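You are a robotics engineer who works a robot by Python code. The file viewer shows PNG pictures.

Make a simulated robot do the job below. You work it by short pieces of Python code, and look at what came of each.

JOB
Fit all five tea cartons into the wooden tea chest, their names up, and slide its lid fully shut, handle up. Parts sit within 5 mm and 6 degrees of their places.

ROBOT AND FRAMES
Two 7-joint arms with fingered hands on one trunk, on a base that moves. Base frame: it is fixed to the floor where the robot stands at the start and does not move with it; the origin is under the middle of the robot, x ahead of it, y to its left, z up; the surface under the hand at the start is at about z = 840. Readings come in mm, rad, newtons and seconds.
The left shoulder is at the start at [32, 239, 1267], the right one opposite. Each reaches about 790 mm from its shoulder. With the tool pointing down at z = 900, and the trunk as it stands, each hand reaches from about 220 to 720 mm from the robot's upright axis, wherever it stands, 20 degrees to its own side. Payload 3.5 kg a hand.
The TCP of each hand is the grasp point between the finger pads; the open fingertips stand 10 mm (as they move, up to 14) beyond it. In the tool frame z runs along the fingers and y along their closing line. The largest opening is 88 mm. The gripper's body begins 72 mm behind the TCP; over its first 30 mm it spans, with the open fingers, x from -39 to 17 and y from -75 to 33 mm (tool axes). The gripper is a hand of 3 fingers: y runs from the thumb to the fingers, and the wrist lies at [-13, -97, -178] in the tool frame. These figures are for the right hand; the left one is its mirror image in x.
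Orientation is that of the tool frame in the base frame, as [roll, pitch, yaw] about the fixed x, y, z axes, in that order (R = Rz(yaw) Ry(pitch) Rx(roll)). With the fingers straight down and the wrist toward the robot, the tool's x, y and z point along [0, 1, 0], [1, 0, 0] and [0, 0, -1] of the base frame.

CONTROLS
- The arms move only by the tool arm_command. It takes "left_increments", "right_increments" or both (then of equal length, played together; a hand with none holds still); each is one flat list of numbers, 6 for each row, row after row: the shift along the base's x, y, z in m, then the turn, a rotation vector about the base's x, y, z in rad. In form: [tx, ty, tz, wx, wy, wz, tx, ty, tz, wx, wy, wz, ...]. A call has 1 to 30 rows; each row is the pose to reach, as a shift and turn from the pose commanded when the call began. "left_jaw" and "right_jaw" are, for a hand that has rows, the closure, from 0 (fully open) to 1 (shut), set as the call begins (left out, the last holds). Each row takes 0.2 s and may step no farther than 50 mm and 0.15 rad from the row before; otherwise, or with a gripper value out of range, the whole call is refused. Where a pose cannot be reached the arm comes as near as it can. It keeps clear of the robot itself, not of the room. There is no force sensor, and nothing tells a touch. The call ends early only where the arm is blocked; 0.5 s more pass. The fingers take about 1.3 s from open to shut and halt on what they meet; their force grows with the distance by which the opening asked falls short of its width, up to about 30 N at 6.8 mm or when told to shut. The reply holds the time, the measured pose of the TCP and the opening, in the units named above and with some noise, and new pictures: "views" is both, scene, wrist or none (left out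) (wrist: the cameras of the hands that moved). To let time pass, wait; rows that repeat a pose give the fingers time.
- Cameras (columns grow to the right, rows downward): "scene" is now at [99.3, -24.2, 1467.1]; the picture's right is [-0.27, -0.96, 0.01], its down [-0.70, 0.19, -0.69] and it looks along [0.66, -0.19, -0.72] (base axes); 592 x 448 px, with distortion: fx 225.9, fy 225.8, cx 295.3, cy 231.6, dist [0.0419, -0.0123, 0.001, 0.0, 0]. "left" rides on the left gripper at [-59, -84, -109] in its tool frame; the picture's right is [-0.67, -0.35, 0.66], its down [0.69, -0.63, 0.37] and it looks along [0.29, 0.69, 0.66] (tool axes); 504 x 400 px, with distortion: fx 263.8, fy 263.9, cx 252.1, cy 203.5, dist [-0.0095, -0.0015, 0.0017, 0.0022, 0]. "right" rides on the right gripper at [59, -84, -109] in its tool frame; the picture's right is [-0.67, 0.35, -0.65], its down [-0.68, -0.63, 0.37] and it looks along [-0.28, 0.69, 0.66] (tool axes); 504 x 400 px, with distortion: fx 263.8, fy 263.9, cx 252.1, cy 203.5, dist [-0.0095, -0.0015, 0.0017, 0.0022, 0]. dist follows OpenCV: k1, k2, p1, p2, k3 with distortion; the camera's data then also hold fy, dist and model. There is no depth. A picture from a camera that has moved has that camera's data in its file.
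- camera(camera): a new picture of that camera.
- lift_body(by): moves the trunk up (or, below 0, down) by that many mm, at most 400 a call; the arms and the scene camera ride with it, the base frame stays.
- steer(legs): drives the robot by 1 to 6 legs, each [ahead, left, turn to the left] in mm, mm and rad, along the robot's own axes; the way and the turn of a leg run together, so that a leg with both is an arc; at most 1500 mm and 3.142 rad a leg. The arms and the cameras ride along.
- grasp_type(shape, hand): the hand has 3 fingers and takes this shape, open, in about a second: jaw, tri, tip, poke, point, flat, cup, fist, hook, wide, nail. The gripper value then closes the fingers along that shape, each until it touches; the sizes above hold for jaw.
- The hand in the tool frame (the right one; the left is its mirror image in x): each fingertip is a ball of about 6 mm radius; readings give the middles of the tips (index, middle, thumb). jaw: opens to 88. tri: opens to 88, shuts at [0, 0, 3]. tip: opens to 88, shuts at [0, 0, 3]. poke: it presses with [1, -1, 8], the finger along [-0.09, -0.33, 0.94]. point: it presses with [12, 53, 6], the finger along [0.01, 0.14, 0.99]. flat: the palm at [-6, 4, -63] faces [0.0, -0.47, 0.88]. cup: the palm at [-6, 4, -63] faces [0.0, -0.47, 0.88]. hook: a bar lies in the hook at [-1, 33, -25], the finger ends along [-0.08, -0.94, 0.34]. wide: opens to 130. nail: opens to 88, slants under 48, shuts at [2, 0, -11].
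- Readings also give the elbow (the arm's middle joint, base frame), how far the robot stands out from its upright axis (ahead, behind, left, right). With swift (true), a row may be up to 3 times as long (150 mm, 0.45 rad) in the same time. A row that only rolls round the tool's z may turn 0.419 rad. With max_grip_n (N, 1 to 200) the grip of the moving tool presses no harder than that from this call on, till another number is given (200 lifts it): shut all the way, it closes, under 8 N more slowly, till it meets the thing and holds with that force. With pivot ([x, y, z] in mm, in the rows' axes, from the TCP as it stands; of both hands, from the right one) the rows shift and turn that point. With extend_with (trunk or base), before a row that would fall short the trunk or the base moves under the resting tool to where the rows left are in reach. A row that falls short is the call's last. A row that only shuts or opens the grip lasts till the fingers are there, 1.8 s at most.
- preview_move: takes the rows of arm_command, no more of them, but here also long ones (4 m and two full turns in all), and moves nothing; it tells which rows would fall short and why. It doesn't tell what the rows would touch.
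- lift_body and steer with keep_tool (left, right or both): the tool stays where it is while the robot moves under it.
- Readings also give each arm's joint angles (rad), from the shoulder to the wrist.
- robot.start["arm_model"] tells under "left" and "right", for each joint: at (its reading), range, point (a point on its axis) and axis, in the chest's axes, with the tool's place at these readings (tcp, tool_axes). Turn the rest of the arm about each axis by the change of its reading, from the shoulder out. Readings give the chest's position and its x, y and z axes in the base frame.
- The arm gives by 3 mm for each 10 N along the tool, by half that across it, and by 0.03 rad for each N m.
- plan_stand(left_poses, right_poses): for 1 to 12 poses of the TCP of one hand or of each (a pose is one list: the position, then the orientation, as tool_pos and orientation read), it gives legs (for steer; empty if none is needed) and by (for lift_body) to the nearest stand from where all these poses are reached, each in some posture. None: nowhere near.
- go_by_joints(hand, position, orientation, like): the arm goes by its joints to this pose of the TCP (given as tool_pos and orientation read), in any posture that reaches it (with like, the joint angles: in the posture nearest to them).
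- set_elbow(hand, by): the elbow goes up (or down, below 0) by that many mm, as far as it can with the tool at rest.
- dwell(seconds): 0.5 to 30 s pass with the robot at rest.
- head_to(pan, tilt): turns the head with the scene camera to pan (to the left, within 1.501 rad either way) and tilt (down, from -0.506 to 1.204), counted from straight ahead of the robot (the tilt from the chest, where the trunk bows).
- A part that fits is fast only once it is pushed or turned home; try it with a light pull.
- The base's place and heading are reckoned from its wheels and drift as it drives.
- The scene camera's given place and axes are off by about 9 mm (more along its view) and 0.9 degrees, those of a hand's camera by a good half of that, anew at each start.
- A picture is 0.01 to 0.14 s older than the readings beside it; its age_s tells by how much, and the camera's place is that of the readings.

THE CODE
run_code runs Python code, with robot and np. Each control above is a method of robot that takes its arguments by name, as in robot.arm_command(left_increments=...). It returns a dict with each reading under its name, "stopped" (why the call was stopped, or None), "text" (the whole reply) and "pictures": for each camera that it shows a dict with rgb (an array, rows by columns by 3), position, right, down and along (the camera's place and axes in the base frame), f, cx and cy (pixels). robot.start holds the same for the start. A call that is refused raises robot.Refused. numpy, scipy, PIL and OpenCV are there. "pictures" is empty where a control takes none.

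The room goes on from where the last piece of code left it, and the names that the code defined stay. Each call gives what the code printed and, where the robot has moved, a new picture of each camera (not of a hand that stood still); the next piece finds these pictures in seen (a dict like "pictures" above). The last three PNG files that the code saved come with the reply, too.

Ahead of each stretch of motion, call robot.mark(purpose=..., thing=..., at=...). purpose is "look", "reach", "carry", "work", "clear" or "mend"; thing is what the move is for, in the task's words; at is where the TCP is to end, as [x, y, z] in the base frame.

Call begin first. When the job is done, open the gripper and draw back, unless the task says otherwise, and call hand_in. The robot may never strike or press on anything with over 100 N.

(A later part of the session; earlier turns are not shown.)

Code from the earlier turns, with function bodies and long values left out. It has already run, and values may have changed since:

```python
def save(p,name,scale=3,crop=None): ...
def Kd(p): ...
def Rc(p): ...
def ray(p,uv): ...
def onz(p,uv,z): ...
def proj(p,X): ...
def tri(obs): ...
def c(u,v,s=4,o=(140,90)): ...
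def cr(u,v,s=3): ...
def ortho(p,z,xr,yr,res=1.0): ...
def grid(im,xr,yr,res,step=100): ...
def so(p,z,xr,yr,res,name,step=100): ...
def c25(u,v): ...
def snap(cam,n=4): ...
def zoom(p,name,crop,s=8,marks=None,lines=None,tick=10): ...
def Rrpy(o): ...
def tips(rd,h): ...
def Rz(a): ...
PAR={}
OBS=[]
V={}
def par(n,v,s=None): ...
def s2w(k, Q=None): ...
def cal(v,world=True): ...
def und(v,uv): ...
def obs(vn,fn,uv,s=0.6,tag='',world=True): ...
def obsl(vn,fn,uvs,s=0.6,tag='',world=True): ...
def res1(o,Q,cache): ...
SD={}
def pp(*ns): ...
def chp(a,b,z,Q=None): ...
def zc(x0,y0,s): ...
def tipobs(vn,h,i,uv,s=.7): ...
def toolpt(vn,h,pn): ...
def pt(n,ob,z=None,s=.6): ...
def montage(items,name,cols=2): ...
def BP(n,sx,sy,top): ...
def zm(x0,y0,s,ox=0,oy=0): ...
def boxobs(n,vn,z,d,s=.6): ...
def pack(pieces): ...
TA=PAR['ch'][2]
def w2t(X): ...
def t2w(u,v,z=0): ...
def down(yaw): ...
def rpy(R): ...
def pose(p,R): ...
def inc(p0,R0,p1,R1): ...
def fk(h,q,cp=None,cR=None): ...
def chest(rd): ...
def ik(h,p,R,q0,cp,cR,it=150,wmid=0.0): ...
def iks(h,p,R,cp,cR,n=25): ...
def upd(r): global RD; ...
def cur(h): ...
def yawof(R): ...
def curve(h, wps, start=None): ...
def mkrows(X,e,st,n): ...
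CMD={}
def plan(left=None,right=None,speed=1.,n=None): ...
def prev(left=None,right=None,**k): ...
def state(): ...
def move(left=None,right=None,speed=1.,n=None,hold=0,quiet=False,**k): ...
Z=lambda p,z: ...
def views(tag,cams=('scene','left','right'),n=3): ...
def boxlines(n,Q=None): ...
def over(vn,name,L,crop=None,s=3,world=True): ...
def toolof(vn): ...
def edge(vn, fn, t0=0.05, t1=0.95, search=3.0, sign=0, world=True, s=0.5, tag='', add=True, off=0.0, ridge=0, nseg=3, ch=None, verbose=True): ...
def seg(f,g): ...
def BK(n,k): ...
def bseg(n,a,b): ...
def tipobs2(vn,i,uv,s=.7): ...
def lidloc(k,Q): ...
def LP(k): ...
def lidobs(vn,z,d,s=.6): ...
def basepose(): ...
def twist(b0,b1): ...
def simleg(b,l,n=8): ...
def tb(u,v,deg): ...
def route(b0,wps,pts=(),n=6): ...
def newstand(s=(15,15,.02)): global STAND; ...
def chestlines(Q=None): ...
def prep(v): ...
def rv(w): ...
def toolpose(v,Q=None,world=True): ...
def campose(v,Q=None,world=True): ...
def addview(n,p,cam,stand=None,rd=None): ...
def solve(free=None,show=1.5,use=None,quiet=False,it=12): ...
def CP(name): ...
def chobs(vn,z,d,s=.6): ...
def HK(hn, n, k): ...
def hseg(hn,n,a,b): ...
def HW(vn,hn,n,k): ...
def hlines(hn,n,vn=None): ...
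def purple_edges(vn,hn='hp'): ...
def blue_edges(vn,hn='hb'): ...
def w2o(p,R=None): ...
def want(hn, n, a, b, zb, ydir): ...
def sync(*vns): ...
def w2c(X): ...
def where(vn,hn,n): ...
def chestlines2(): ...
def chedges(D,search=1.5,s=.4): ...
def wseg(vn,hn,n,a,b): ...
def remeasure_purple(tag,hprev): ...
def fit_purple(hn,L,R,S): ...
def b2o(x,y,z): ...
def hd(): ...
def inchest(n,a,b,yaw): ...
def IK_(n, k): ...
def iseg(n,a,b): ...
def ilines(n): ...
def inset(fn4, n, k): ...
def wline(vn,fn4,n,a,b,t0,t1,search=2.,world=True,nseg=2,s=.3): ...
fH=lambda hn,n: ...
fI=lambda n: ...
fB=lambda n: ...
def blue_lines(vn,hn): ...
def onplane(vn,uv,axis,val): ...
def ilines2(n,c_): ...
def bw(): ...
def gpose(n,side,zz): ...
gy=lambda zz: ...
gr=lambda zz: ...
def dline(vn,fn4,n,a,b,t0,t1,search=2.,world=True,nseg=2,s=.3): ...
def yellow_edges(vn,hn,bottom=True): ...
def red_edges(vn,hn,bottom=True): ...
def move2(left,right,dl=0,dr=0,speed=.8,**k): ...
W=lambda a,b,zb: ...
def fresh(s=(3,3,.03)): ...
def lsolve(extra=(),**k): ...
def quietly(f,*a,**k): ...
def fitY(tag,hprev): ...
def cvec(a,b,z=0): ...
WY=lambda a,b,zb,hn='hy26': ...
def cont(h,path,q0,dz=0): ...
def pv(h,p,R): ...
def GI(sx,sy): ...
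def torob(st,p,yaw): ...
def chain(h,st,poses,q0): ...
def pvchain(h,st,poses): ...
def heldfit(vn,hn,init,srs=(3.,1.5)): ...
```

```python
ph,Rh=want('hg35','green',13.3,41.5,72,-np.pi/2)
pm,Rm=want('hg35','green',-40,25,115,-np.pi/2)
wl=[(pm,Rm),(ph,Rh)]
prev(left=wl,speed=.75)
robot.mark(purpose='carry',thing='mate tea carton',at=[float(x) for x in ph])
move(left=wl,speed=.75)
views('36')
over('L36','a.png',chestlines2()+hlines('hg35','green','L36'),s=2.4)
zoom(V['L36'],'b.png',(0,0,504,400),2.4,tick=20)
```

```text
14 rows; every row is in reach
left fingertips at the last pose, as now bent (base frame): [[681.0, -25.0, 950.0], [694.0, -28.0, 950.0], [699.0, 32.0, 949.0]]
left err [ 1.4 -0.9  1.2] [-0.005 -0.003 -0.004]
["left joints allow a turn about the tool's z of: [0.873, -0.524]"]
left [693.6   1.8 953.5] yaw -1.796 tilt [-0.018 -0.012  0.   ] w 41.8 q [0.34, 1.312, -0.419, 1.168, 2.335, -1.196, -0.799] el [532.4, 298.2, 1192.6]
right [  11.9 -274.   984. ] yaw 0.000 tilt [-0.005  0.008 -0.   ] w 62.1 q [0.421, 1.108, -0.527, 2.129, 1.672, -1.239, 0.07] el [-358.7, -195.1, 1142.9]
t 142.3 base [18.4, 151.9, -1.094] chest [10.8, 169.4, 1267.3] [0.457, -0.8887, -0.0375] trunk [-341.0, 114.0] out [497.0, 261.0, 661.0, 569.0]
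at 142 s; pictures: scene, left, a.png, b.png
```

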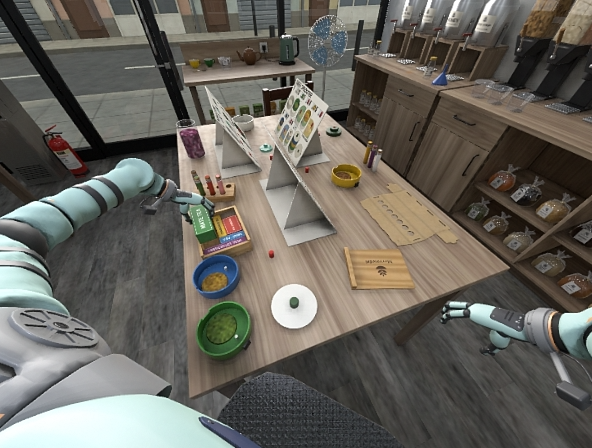

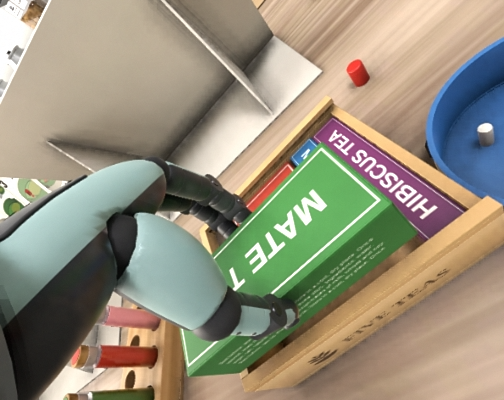

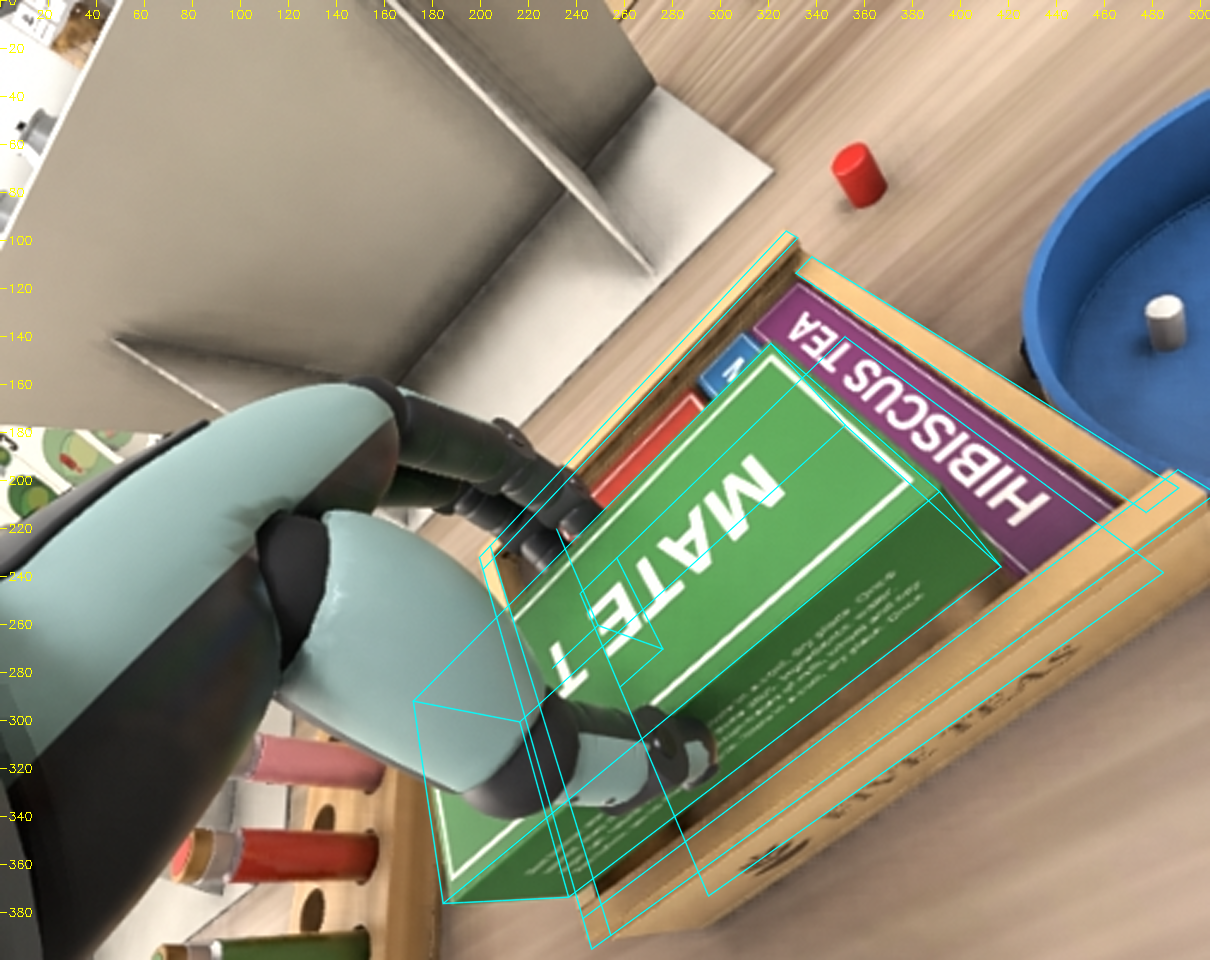

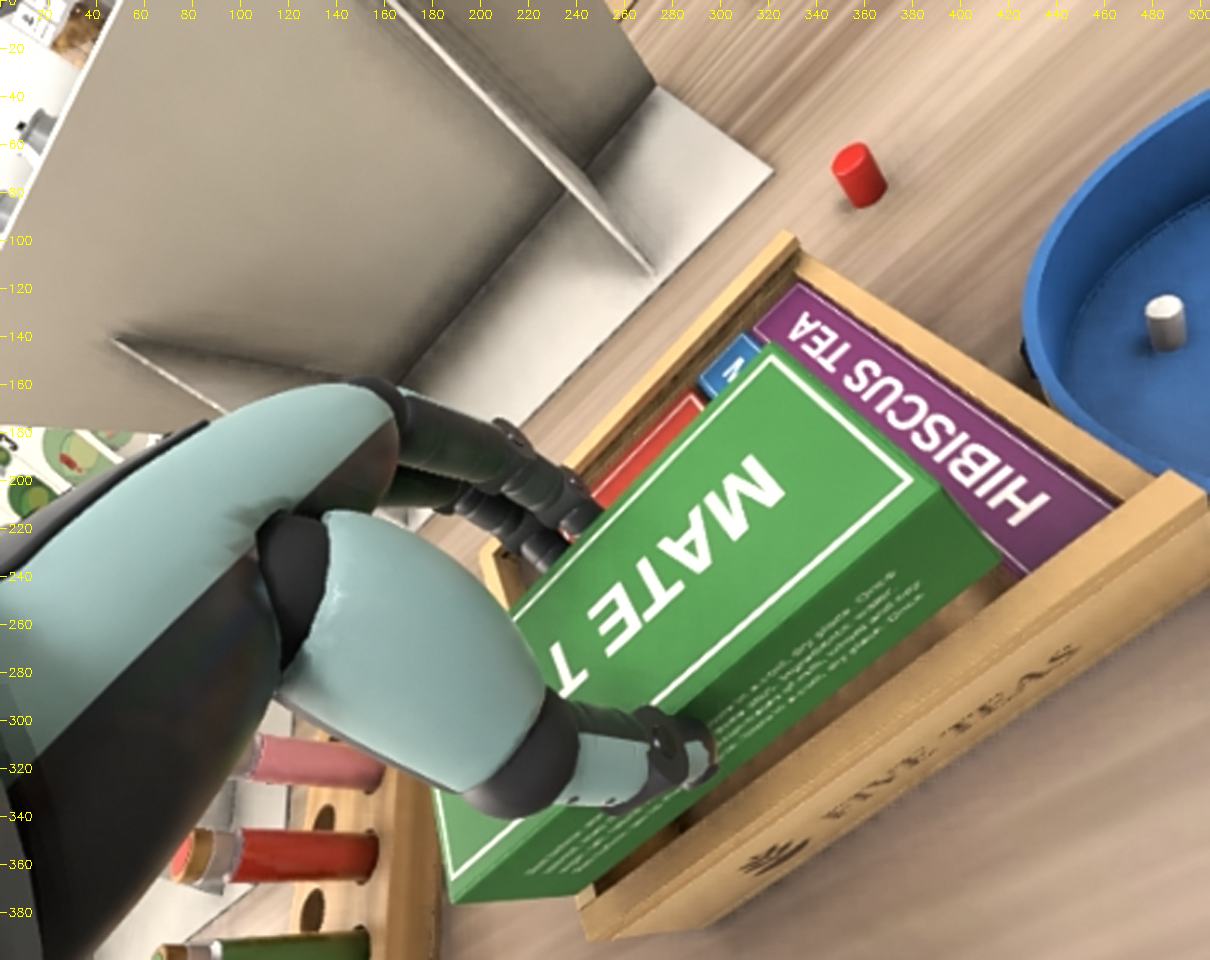

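```python
heldfit('L36','hg36','hg35',(4.,2.,1.5))
chobs('L36',zm(0,0,2.4),dict(NRt=(787,231),FRt=(480,556),FLt=(586,940),pNLt=(1168,472),pNRt=(799,239)),.7)
lsolve(['st5','lid'],show=1.)
def chL(vn,sr=2.,extra=()):
    chedges({vn:[('NRt','FRt',.03,.55),('pNLt','pFLt',.03,.9),('lNL','lNR',.15,.95),('lNLi','lNRi',.15,.9),('NLb','FLb',.15,.95)]+list(extra)},sr)
chL('L36',2.5,[('FLt','FRt',.01,.09),('FLt','FLb',.1,.9),('pNLt','NLt',.15,.85),('FRt','FLt',.02,.2)])
lsolve(['st5','lid'],show=.8)
print(PAR['ch'],PAR['v_L36'].round(3).tolist())
where('L36','hg36','green')
over('L36','a.png',chestlines2()[:]+hlines('hg36','green','L36')+ilines('purple')+ilines('blue')+ilines('red'),(160,80,504,400),3.6)
print({n:PAR[n+'C'].round(3).tolist() for n in('purple','blue','red','yellow')})
```

```text
L36 greenW-+-- [-0.7, -1.0] [56, 62]
   L36 greenW-+++ [0.8, -0.1] [102, 115]
   L36 greenW--+- [1.2, 0.4] [77, 73]
   L36 greenW--+- [-1.1, -1.3] [101, 95]
   L36 greenW+-++ [2.1, 2.0] [74, 80]
   L36 --b+-b [1.1, 0.3] [14, 9]
   L36 --b+-b [-0.9, -1.1] [15, 7]
   L36 --t--b [-2.2, -3.1] [21, 37]
   L36 +-t+-b [0.3, -0.1] [39, 51]
  res L36 --t--b [-0.4 -0.9]
cost 7.4 prior 0.0 n 18 it 2
   L36 greenW-+-- [-0.6, 0.3] [56, 62]
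   L36 greenW-+++ [-0.1, -0.2] [108, 119]
   L36 greenW--+- [-0.1, 0.0] [80, 78]
   L36 greenW--+- [0.1, 0.1] [101, 97]
   L36 greenW+-++ [-0.1, 0.0] [74, 79]
   L36 --b+-b [0.1, 0.1] [15, 9]
   L36 --b+-b [0.0, -0.2] [15, 11]
   L36 --t--b [-0.4, -1.0] [22, 40]
   L36 +-t+-b [0.2, -0.2] [42, 52]
cost 8.2 prior 0.0 n 18 it 2
   L36 greenW-+-- [-0.2, 0.6] [56, 62]
   L36 greenW-+++ [-0.1, -0.3] [108, 119]
   L36 greenW--+- [0.0, 0.0] [80, 78]
   L36 greenW--+- [0.1, 0.0] [100, 96]
   L36 greenW+-++ [-0.1, 0.0] [74, 79]
   L36 --b+-b [0.2, 0.2] [15, 9]
   L36 --b+-b [0.0, -0.2] [15, 11]
   L36 --t--b [-0.1, -0.7] [22, 40]
   L36 +-t+-b [0.2, -0.1] [42, 52]
cost 7.8 prior 0.0 n 18 it 1
hg36 [-0.023, 0.042, -2.909, 0.019, 0.003, -0.007] [0.091, 0.144, 0.223, 0.003, 0.004, 0.003]
  res S35 NRb [ 1.2 -0.3]
  res R35 FRt [ 1.6 -1.1]
  res L36 FRt [-0.2 -1. ]
cost 31.7 prior 3.4 n 57 it 2
   L36 NRtFRt [1.7, 1.4] [17, 15]
   L36 pNLtpFLt [0.9, 0.3] [39, 33]
   L36 lNLlNR [0.8, 0.3] [57, 33]
   L36 lNLilNRi [0.8] [64]
   L36 NLbFLb [1.1, 0.4] [10, 18]
   L36 FLtFRt [0.9, 1.2] [6, 8]
   L36 FLtFLb [-0.1, -0.3] [13, 8]
   L36 pNLtNLt [-1.5, -1.6] [57, 53]
   L36 FRtFLt [0.9, 0.6] [30, 26]
  res S35 NRb [ 1.3 -0.4]
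  res R35 FRt [ 1.5 -1.3]
  res L36 NRt [-1.2 -0.6]
  res L36 FRt [-0.7 -1. ]
  res L36 FLt [1.  0.3]
  res L36 pNLt [ 0.2 -1.6]
  res L36 pNRt [-1.5 -1. ]
  res L36 NRtFRt [0.8 0.7]
cost 52.4 prior 3.9 n 74 it 3
[686.7 -18.7  -0.2] [0.03, 0.387, 0.466, 0.002, 0.0, 0.0]
green bottom [[82.2, 17.2, 73.3], [81.8, 71.2, 73.5], [-56.2, 70.3, 74.9], [-55.8, 16.3, 74.7]] mid [13.  43.7 74.1] top mid [ 13.4  43.6 115.6]
{'purple': [-71.139, 0.392, -0.004], 'blue': [-43.999, -28.952, 0.002], 'red': [14.8, -41.5, 0.0], 'yellow': [27.3, -1.0, 0.0]}
at 142 s; pictures: a.png
```

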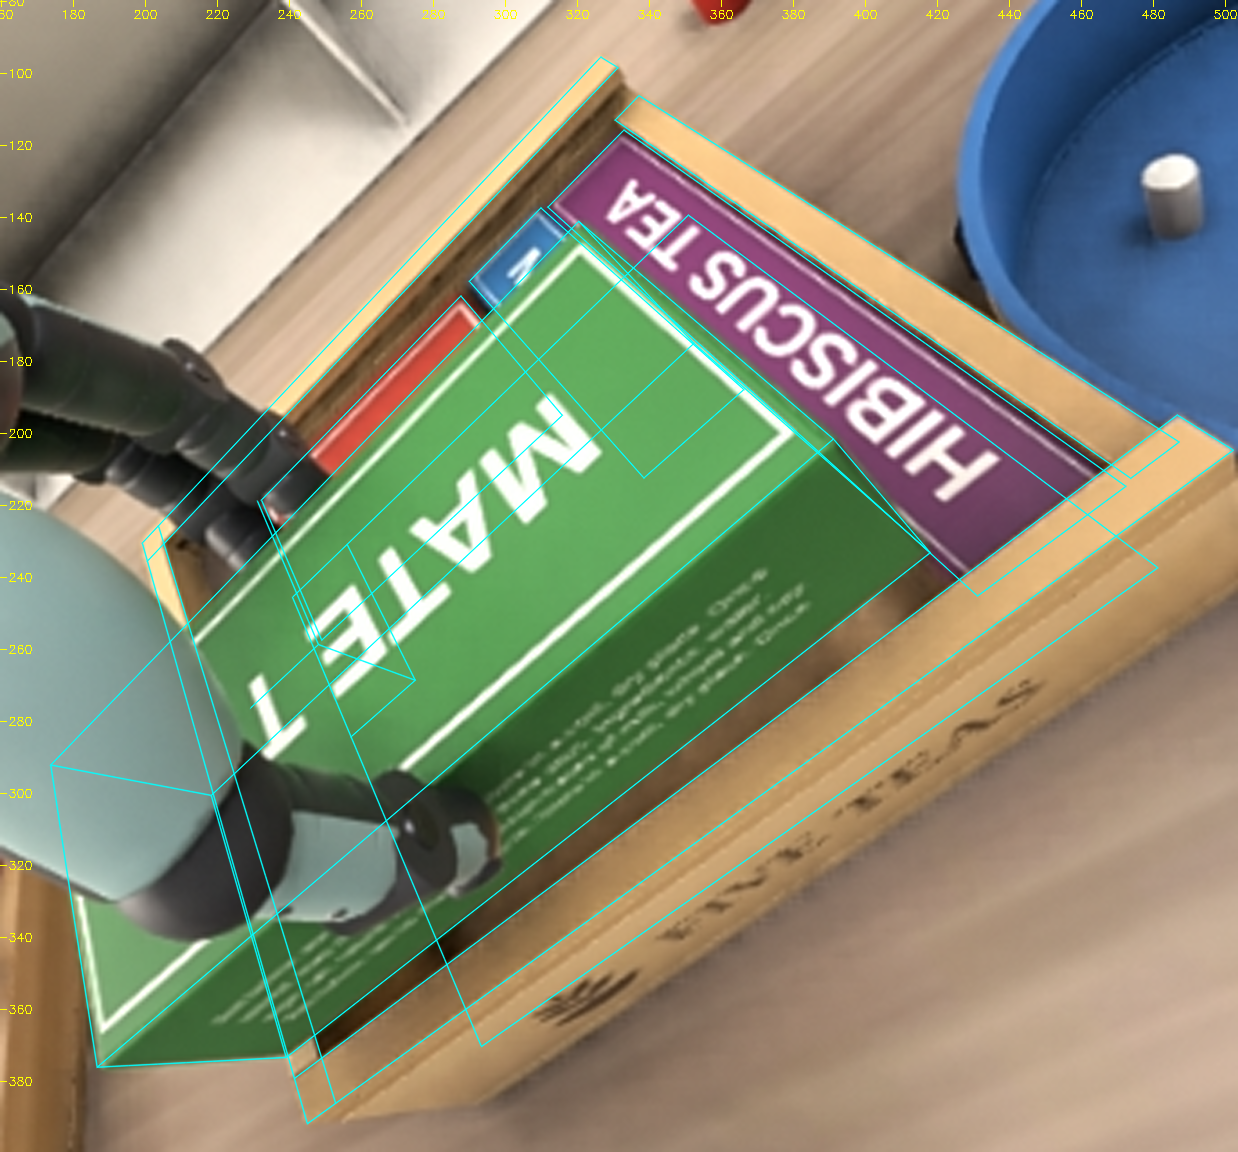

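```python
sync('L36')
wl=[want('hg36','green',13.3,41.3,68,-np.pi/2),want('hg36','green',13.3,41.3,52,-np.pi/2)]
robot.mark(purpose='carry',thing='mate tea carton',at=[float(x) for x in want('hg36','green',13.3,41.3,32,-np.pi/2)[0]])
move(left=wl,n=4)
views('37',('left','scene'))
heldfit('L37','hg37','hg36',(2.5,1.5))
chedges({'L37':[('NRt','FRt',.03,.45),('pNLt','pFLt',.1,.5),('lNL','lNR',.25,.95),('lNLi','lNRi',.25,.9),('NLb','FLb',.3,.95),('FLt','FLb',.1,.9)]},2.5)
lsolve(['st5','lid'],show=.9,quiet=True)
where('L37','hg37','green')
over('L37','a.png',chestlines2()[:]+hlines('hg37','green','L37')+ilines('purple'),(160,40,504,400),3.2)
```

```text
left err [-0.4 -2.1 -1.5] [0.001 0.004 0.006]
["left joints allow a turn about the tool's z of: [0.698, -0.524]"]
left [692.4  -1.1 931. ] yaw -1.797 tilt [-0.019 -0.007  0.   ] w 41.8 q [0.344, 1.258, -0.422, 1.124, 2.302, -1.173, -0.843] el [525.5, 291.7, 1177.9]
right [  11.8 -274.   983.9] yaw 0.000 tilt [-0.005  0.008 -0.   ] w 62.1 q [0.421, 1.108, -0.527, 2.129, 1.672, -1.239, 0.07] el [-358.7, -195.1, 1142.9]
t 143.6 base [18.4, 151.9, -1.094] chest [10.8, 169.3, 1267.3] [0.4571, -0.8886, -0.0375] trunk [-341.0, 114.0] out [499.0, 261.0, 660.0, 569.0]
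   L37 greenW-+-- [0.6, 0.6] [55, 61]
   L37 greenW-+++ [-0.1, -0.2] [109, 120]
   L37 greenW--+- [-0.0, -0.0] [79, 77]
   L37 greenW--+- [-0.0, -0.0] [101, 97]
   L37 greenW+-++ [-0.0, -0.0] [77, 80]
   L37 --b+-b [1.6, 2.0] [62, 57]
   L37 --b+-b [] []
   L37 --t--b [-0.0, 0.1] [21, 18]
   L37 +-t+-b [0.4, 0.1] [55, 25]
  res L37 --b+-b [0.1 0.8]
  res L37 --t--b [-0.4 -0.9]
cost 11.8 prior 0.1 n 16 it 3
   L37 greenW-+-- [-0.8, 0.5] [55, 60]
   L37 greenW-+++ [0.0, -0.3] [109, 120]
   L37 greenW--+- [-0.2, 0.0] [79, 79]
   L37 greenW--+- [0.2, 0.2] [101, 98]
   L37 greenW+-++ [-0.1, 0.1] [77, 79]
   L37 --b+-b [0.1, 0.9] [59, 56]
   L37 --b+-b [] []
   L37 --t--b [-0.5, -0.8] [24, 17]
   L37 +-t+-b [0.3, 0.1] [56, 25]
  res L37 greenW-+-- [-0.4  0.9]
  res L37 --b+-b [0.1 0.8]
cost 14.3 prior 0.1 n 16 it 3
hg37 [-0.157, 0.514, -2.303, 0.007, 0.019, -0.017] [0.104, 0.148, 0.224, 0.004, 0.005, 0.003]
   L37 NRtFRt [1.5, 1.4] [18, 16]
   L37 pNLtpFLt [1.8, 1.8] [67, 60]
   L37 lNLlNR [0.2, 0.1] [50, 29]
   L37 lNLilNRi [0.4, 0.3] [66, 65]
   L37 NLbFLb [1.9, 1.7] [10, 20]
   L37 FLtFLb [-2.1] [6]
cost 55.9 prior 5.9 n 85 it 2
green bottom [[83.0, 14.0, 50.7], [82.1, 68.0, 50.2], [-56.0, 65.5, 48.5], [-55.0, 11.5, 49.1]] mid [13.5 39.8 49.6] top mid [13.  40.2 91.1]
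at 144 s; pictures: scene, left, a.png
```

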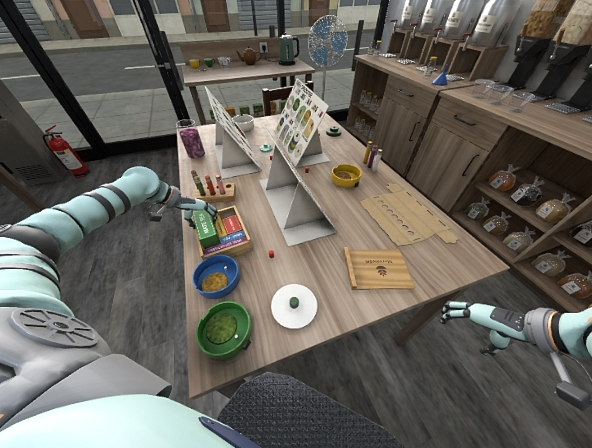

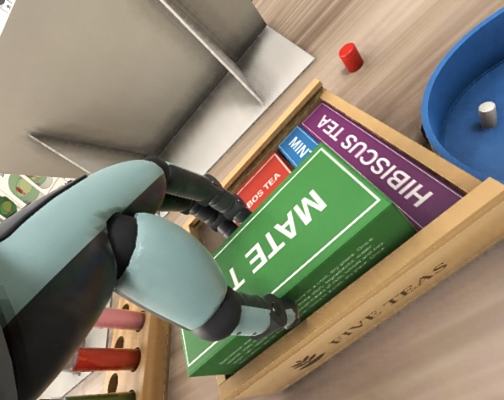

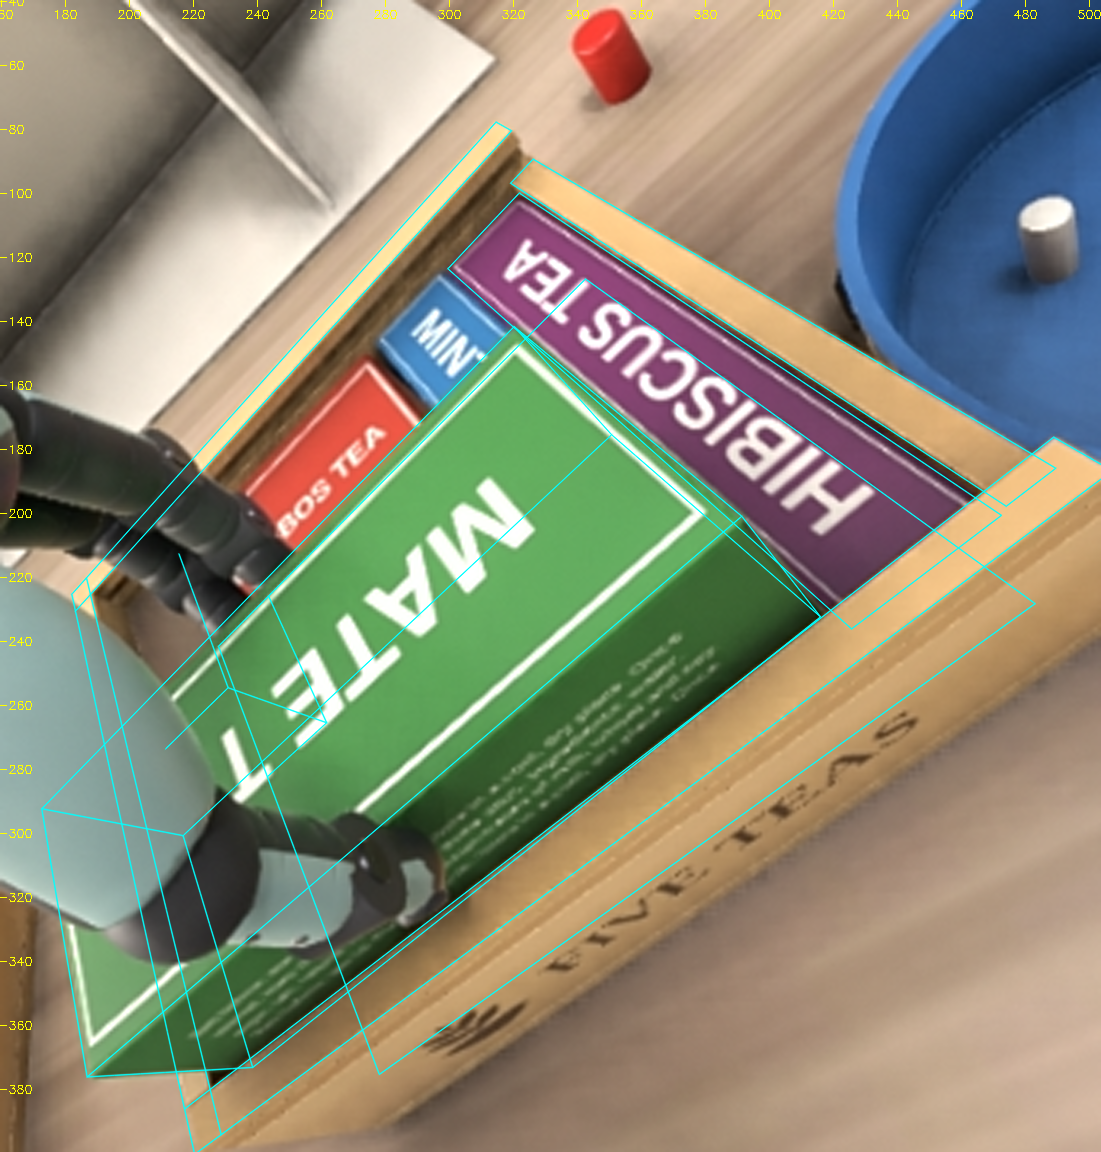

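```python
OBS[:]=[o for o in OBS if not(o['v']=='L37' and (o['world']=='tool' or o['tag']=='FLtFLb'))]
lsolve(['st5','lid'],show=.9,quiet=True)
where('L37','hg36','green');print(PAR['v_L37'].round(3).tolist(),PAR['v_L36'].round(3).tolist())
over('S37','a.png',chestlines2()[:]+hlines('hg36','green','L37'),(180,190,260,270),12)
zoom(V['S37'],'b.png',(180,190,260,270),12)
```

```text
cost 54.3 prior 5.8 n 84 it 1
green bottom [[82.2, 14.1, 49.7], [81.8, 68.0, 49.8], [-56.2, 67.1, 50.3], [-55.8, 13.1, 50.3]] mid [13.  40.6 50. ] top mid [13.2 40.5 91.5]
[0.045, 0.378, -0.628, 0.002, -0.001, 0.0] [-0.006, 0.107, 0.462, 0.002, 0.0, -0.0]
at 144 s; pictures: a.png, b.png
```

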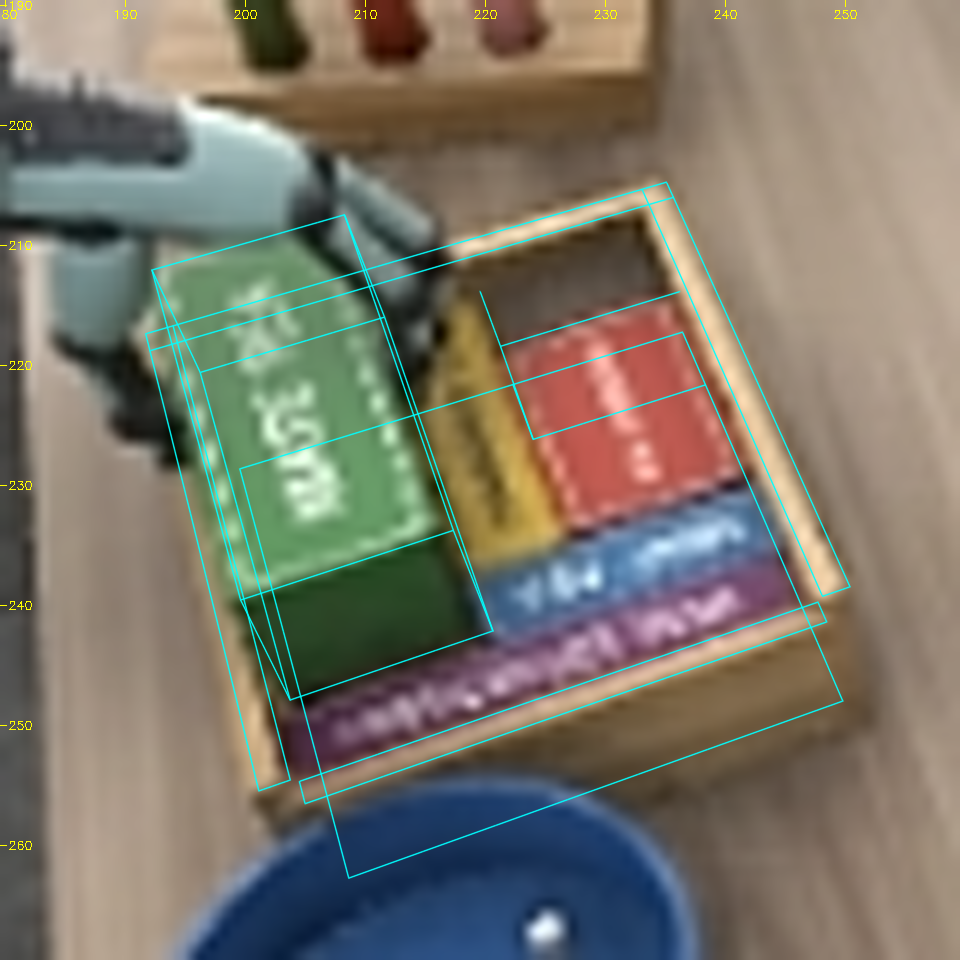

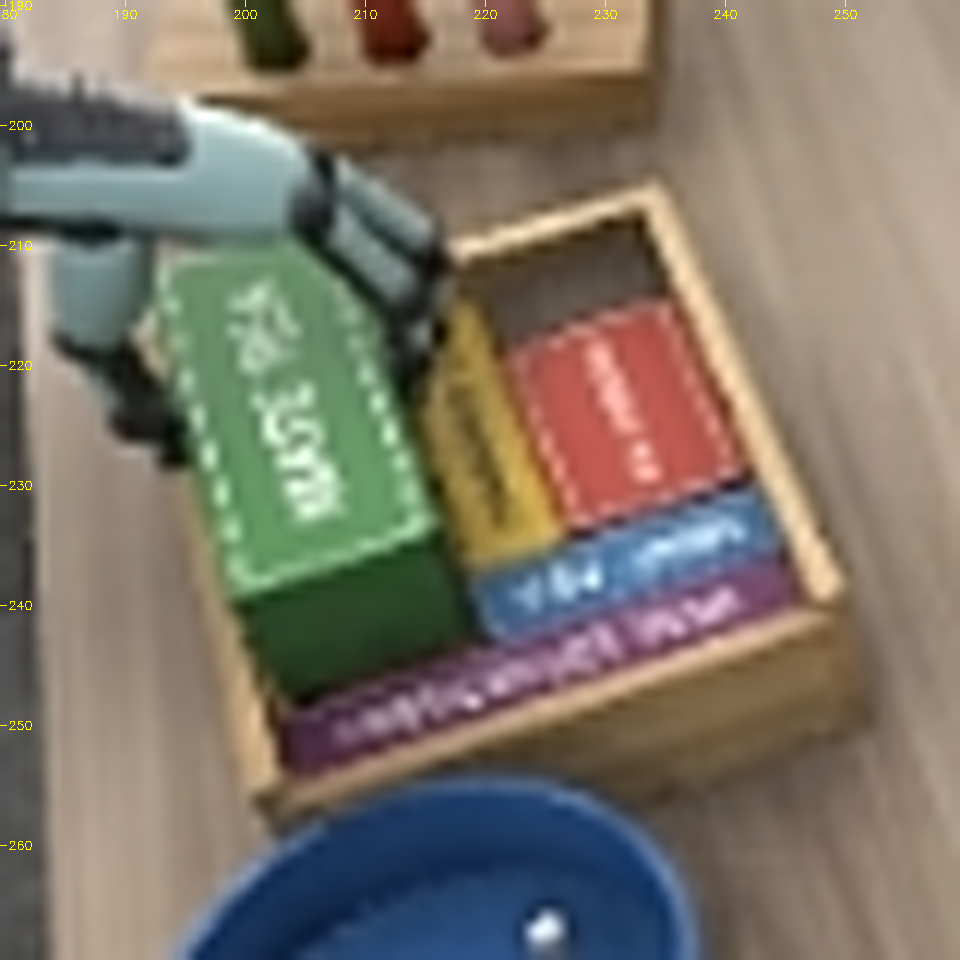

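```python
sync('L37')
wl=[want('hg36','green',13.4,41.7,49,-np.pi/2),want('hg36','green',13.4,41.7,35,-np.pi/2)]
move(left=wl,n=4)
views('38',('left','scene'))
def heldfit2(vn,hn,init,srs=(2.5,1.5)):
    par(hn,PAR[init],[2,2,2,.03,.03,.03]);f4=lambda k:HK(hn,'green',k)
    for sr in srs:
        OBS[:]=[o for o in OBS if not(o['v']==vn and o['world']=='tool')]
        for a,b,t0,t1 in[('-+','--',.1,.9),('-+','++',.05,.5),('--','+-',.05,.55),('--','+-',.86,.97),('+-','++',.05,.3)]:
            wline(vn,f4,'green',a,b,t0,t1,sr,world='tool')
        edge(vn,hseg(hn,'green','+-t','+-b'),.1,.5,sr,world='tool',tag='v',nseg=2,s=.4)
        solve(free=[hn],show=.8)
    print(hn,PAR[hn].round(3).tolist())
heldfit2('L38','hg38','hg36',(2.5,))
chedges({'L38':[('NRt','FRt',.03,.45),('pNLt','pFLt',.1,.45),('lNL','lNR',.25,.95),('lNLi','lNRi',.25,.9),('NLb','FLb',.3,.95)]},2.5)
lsolve(['st5','lid'],quiet=True)
where('L38','hg38','green')
over('L38','a.png',chestlines2()[:]+hlines('hg38','green','L38')+ilines('purple'),(160,40,504,400),3.2)
```

```text
left err [-0.5 -0.3  0.6] [-0.004 -0.002 -0.002]
["left joints allow a turn about the tool's z of: [0.698, -0.524]"]
left [692.5   0.8 916.1] yaw -1.805 tilt [-0.023 -0.     0.   ] w 41.8 q [0.339, 1.227, -0.419, 1.093, 2.293, -1.168, -0.887] el [526.2, 291.2, 1169.6]
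right [  11.9 -274.1  984. ] yaw 0.000 tilt [-0.005  0.008 -0.   ] w 62.1 q [0.421, 1.108, -0.527, 2.129, 1.672, -1.239, 0.07] el [-358.7, -195.1, 1142.9]
t 144.7 base [18.4, 151.9, -1.094] chest [10.9, 169.3, 1267.3] [0.4571, -0.8886, -0.0376] trunk [-341.0, 114.0] out [497.0, 261.0, 662.0, 569.0]
   L38 greenW-+-- [0.7, 0.7] [53, 59]
   L38 greenW-+++ [-0.0, -0.2] [107, 120]
   L38 greenW--+- [-0.0, -0.0] [75, 75]
   L38 greenW--+- [-0.1, -0.1] [98, 93]
   L38 greenW+-++ [-0.0, -0.0] [80, 80]
   L38 v [0.5] [64]
cost 0.5 prior 0.1 n 11 it 1
hg38 [0.3, -0.032, -2.889, 0.023, -0.001, -0.006]
   L38 NRtFRt [-0.2, -0.1] [23, 26]
   L38 pNLtpFLt [-1.4, -1.2] [66, 54]
   L38 lNLlNR [0.6, 0.4] [48, 23]
   L38 lNLilNRi [1.0] [73]
   L38 NLbFLb [1.0, -0.5] [10, 18]
cost 62.8 prior 7.7 n 93 it 3
green bottom [[82.4, 14.5, 36.3], [82.6, 68.5, 36.4], [-55.5, 68.9, 36.6], [-55.7, 14.9, 36.5]] mid [13.4 41.7 36.5] top mid [13.5 41.6 77.9]
at 145 s; pictures: scene, left, a.png
```

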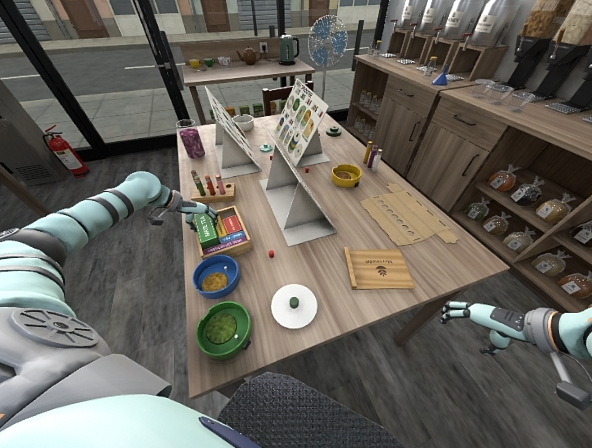

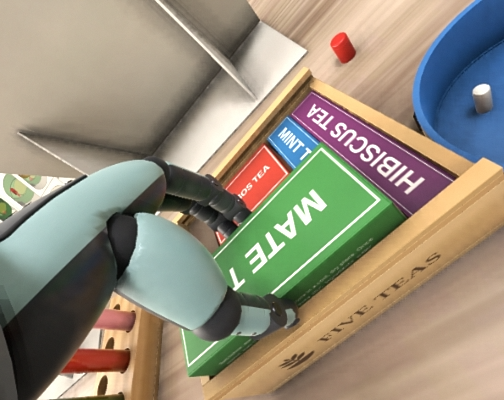

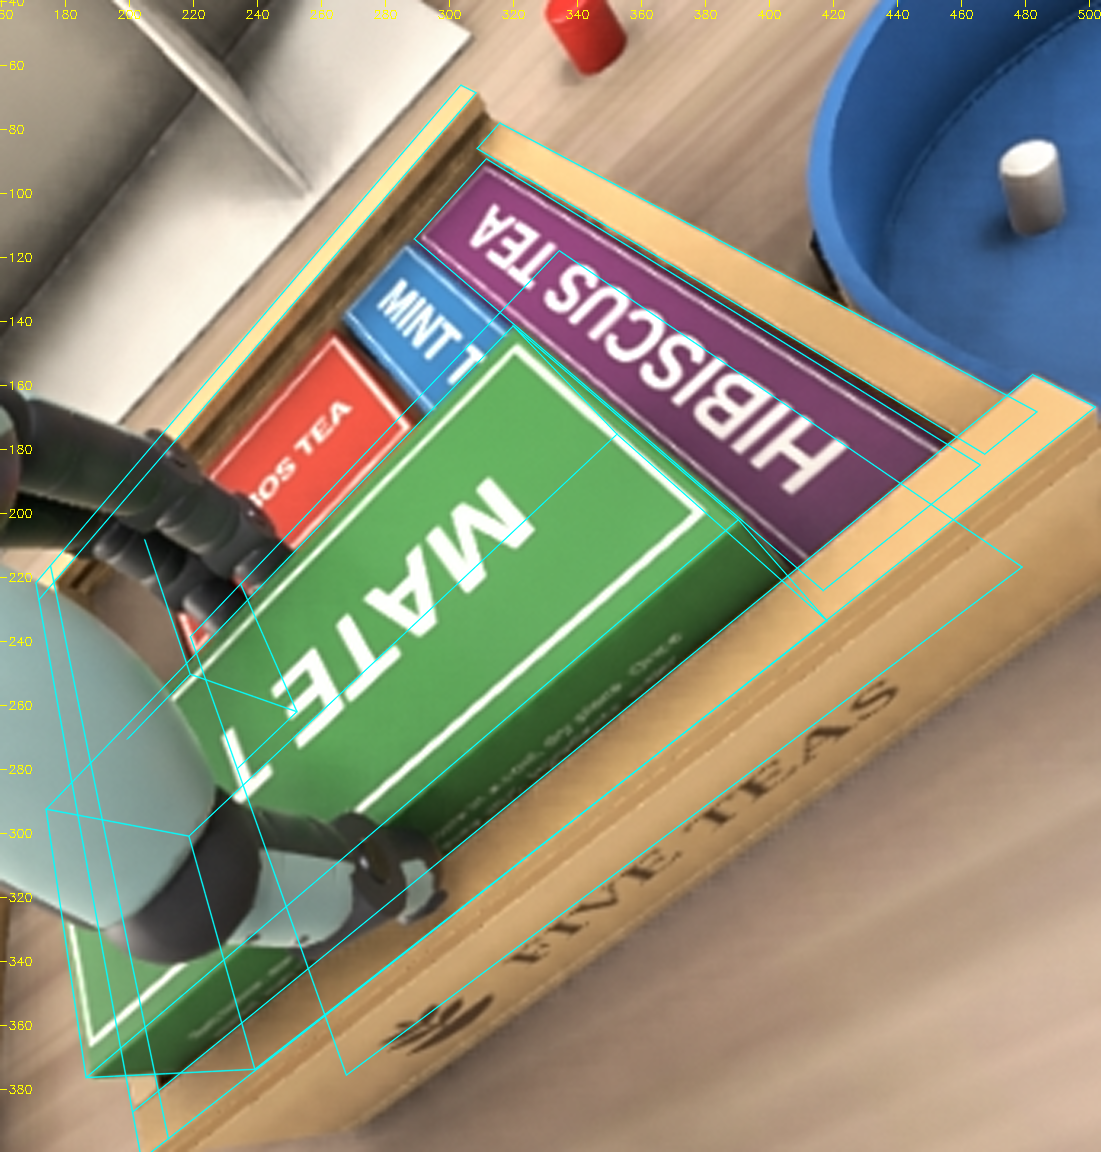

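```python
sync('L38');p0,R0=CMD['left']
move(left=[(p0-[0,0,3.],R0)],n=2,quiet=True)
robot.mark(purpose='clear',thing='mate tea carton',at=[float(x) for x in p0-[0,0,3.]])
move(left=[(p0-[0,0,3.],R0)],n=2,left_jaw=1-61/88)
views('39',('left','scene'))
zoom(V['L39'],'a.png',(140,20,504,400),3,tick=20)
zoom(V['S39'],'b.png',(180,190,260,270),12)
```

```text
left err [-1.3  0.1 -1.1] [-0.002  0.001 -0.   ]
["left joints allow a turn about the tool's z of: [0.698, -0.524]"]
left err [-1.4 -0.  -0.6] [-0.001  0.    -0.   ]
["left joints allow a turn about the tool's z of: [0.698, -0.524]"]
left [691.2   1.1 913.4] yaw -1.805 tilt [-0.022 -0.     0.   ] w 63.8 q [0.34, 1.22, -0.419, 1.087, 2.288, -1.166, -0.89] el [524.9, 287.2, 1168.8]
right [  11.7 -274.   983.9] yaw 0.000 tilt [-0.005  0.008 -0.   ] w 62.1 q [0.421, 1.108, -0.527, 2.128, 1.672, -1.239, 0.07] el [-358.7, -195.1, 1142.9]
t 147.1 base [18.4, 151.9, -1.094] chest [10.6, 169.4, 1267.3] [0.4571, -0.8886, -0.0375] trunk [-341.0, 114.0] out [500.0, 261.0, 661.0, 569.0]
at 147 s; pictures: scene, left, a.png, b.png
```

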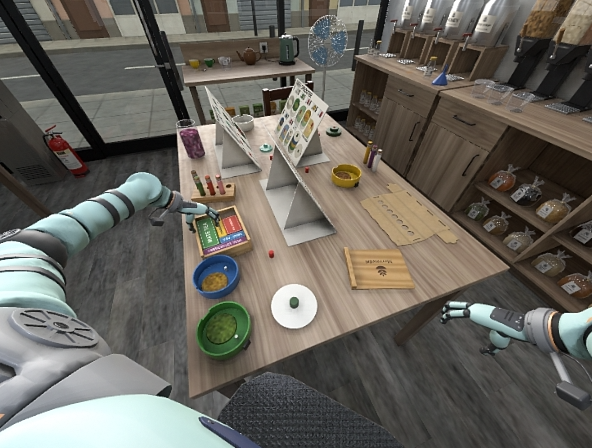

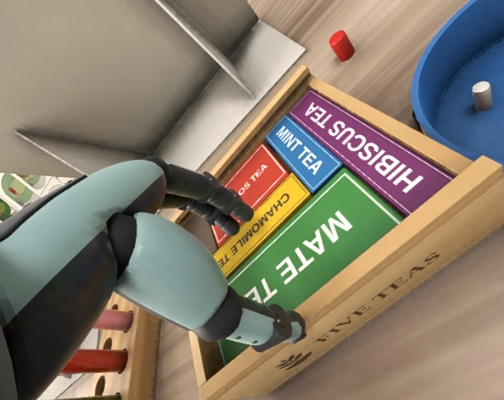

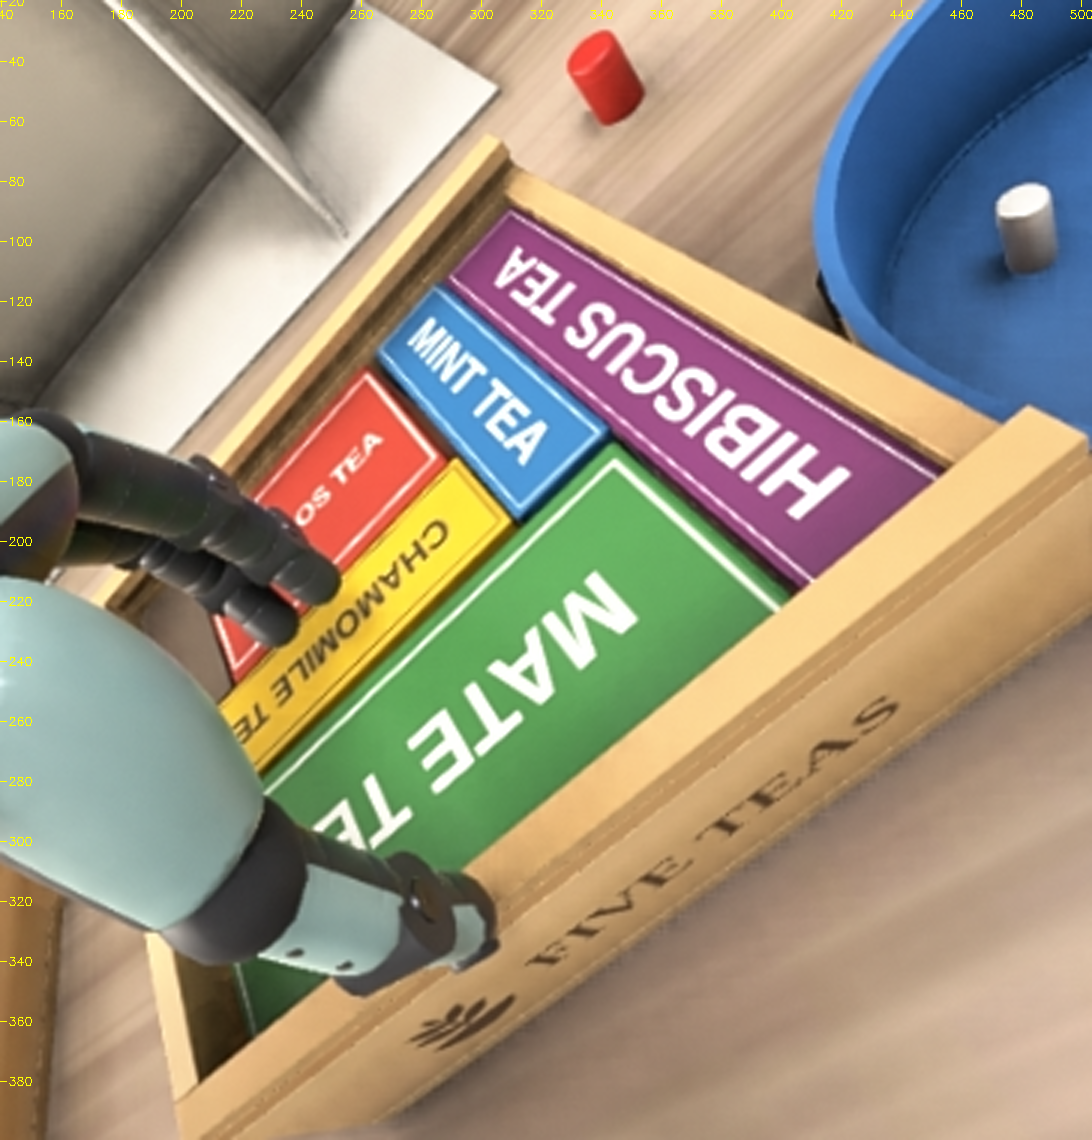

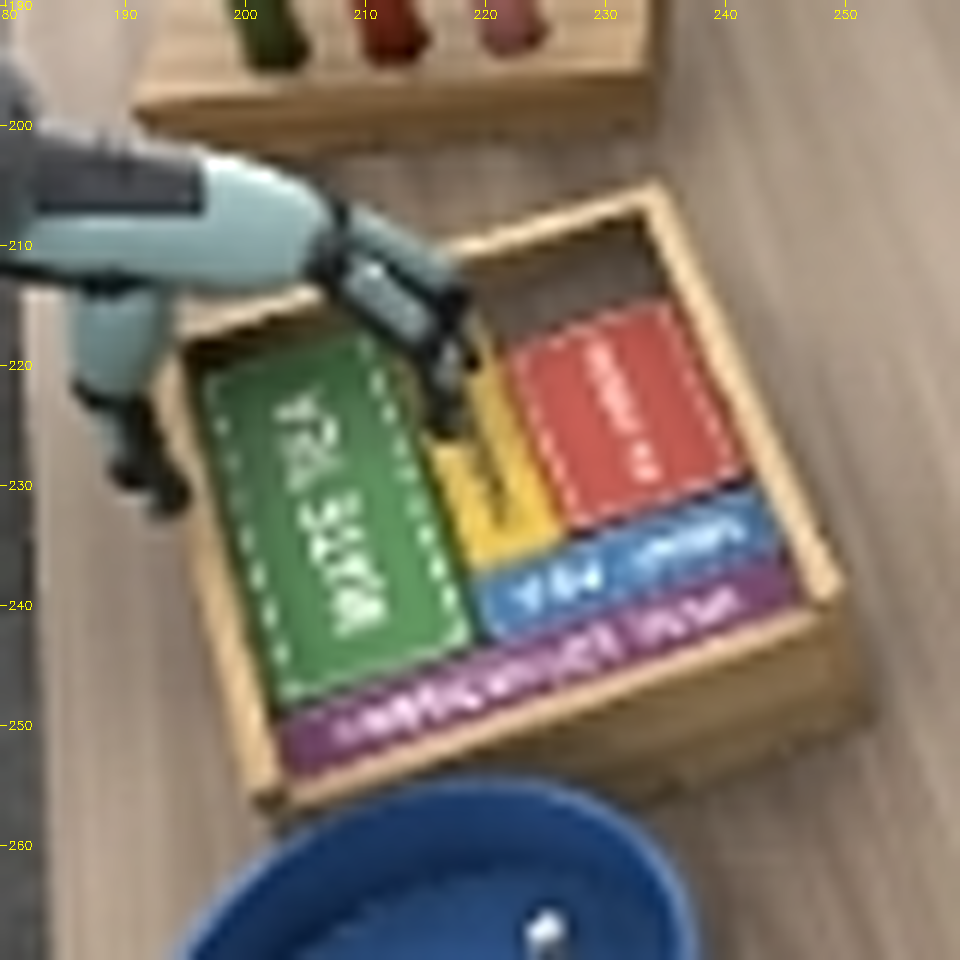

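```python
chedges({'L39':[('NRt','FRt',.03,.45),('pNLt','pFLt',.1,.45),('lNL','lNR',.25,.95),('lNLi','lNRi',.25,.9),('NLb','FLb',.3,.95),('FLt','FRt',.03,.25)],
         'S39':[('NLt','FLt',.05,.45),('NRt','FRt',.05,.95),('lNL','lNR',.1,.9),('FRt','FLt',.05,.4)]},2.)
lsolve(['st5','lid'],quiet=True)
inchest('green',13.3,41.5,0);par('gz',[0,0,0],[10,.1,.1])
def GK(k):
    f=IK_('green',k)
    def g(Q):
        P=f(Q);dz=Q['gz'][0]+Q['gz'][1]*69*(1 if k[0]=='+' else -1)+Q['gz'][2]*27*(1 if k[1]=='+' else -1);return P+[0,0,dz]
    return g
for sr in(4.,1.5):
    OBS[:]=[o for o in OBS if not(o['tag'].startswith('greenW') and o['v'][1:]=='39')]
    for a,b,t0,t1 in[('--','-+',.05,.75),('--','+-',.03,.6),('+-','++',.42,.6)]: wline('L39',GK,'green',a,b,t0,t1,sr)
    for a,b,t0,t1 in[('--','-+',.1,.9),('--','+-',.05,.9),('-+','++',.05,.9)]: wline('S39',GK,'green',a,b,t0,t1,1.5)
    lsolve(['st5','lid','greenC','gz'],quiet=True)
print(PAR['greenC'].round(3).tolist(),PAR['gz'].round(3).tolist(),SD['gz'].round(3).tolist())
PAR['gz'][:]=0
lsolve(['st5','lid','greenC'],quiet=True);print(PAR['greenC'].round(3).tolist())
over('L39','a.png',chestlines2()[:2]+sum([ilines(n) for n in('purple','blue','red','yellow','green')],[]),(160,40,504,400),3.2)
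```

```text
L39 NRtFRt [-0.4, -0.5] [22, 24]
   L39 pNLtpFLt [-1.5, -1.4] [68, 63]
   L39 lNLlNR [-0.2, -0.3] [55, 21]
   L39 lNLilNRi [0.0, 0.0] [54, 50]
   L39 NLbFLb [0.9, -0.7] [11, 20]
   L39 FLtFRt [1.5, 1.4] [23, 28]
   S39 NLtFLt [] []
   S39 NRtFRt [-0.6, -0.6] [62, 49]
   S39 lNLlNR [0.0, 0.0] [81, 72]
   S39 FRtFLt [-1.4, -1.4] [103, 103]
cost 79.8 prior 12.6 n 111 it 3
   L39 greenW---+ [0.7, 0.4] [61, 58]
   L39 greenW--+- [-1.0, -0.8] [102, 111]
   L39 greenW+-++ [-2.3, -2.5] [0, 0]
   S39 greenW---+ [0.7, 1.1] [40, 30]
   S39 greenW--+- [-0.4, -0.3] [79, 54]
   S39 greenW-+++ [-0.4, -0.4] [57, 33]
cost 87.8 prior 12.5 n 123 it 3
   L39 greenW---+ [0.4, -0.4] [61, 58]
   L39 greenW--+- [-0.3, 0.4] [96, 106]
   L39 greenW+-++ [-0.1, 0.0] [0, 0]
   S39 greenW---+ [0.1, 0.4] [35, 33]
   S39 greenW--+- [0.1, -0.1] [76, 53]
   S39 greenW-+++ [0.1, -0.2] [54, 35]
cost 87.9 prior 12.6 n 123 it 1
[13.684, 42.085, -0.012] [-0.461, -0.033, 0.008] [0.56, 0.009, 0.044]
cost 117.0 prior 15.5 n 123 it 3
[13.301, 42.201, 0.003]
at 147 s; pictures: a.png
```

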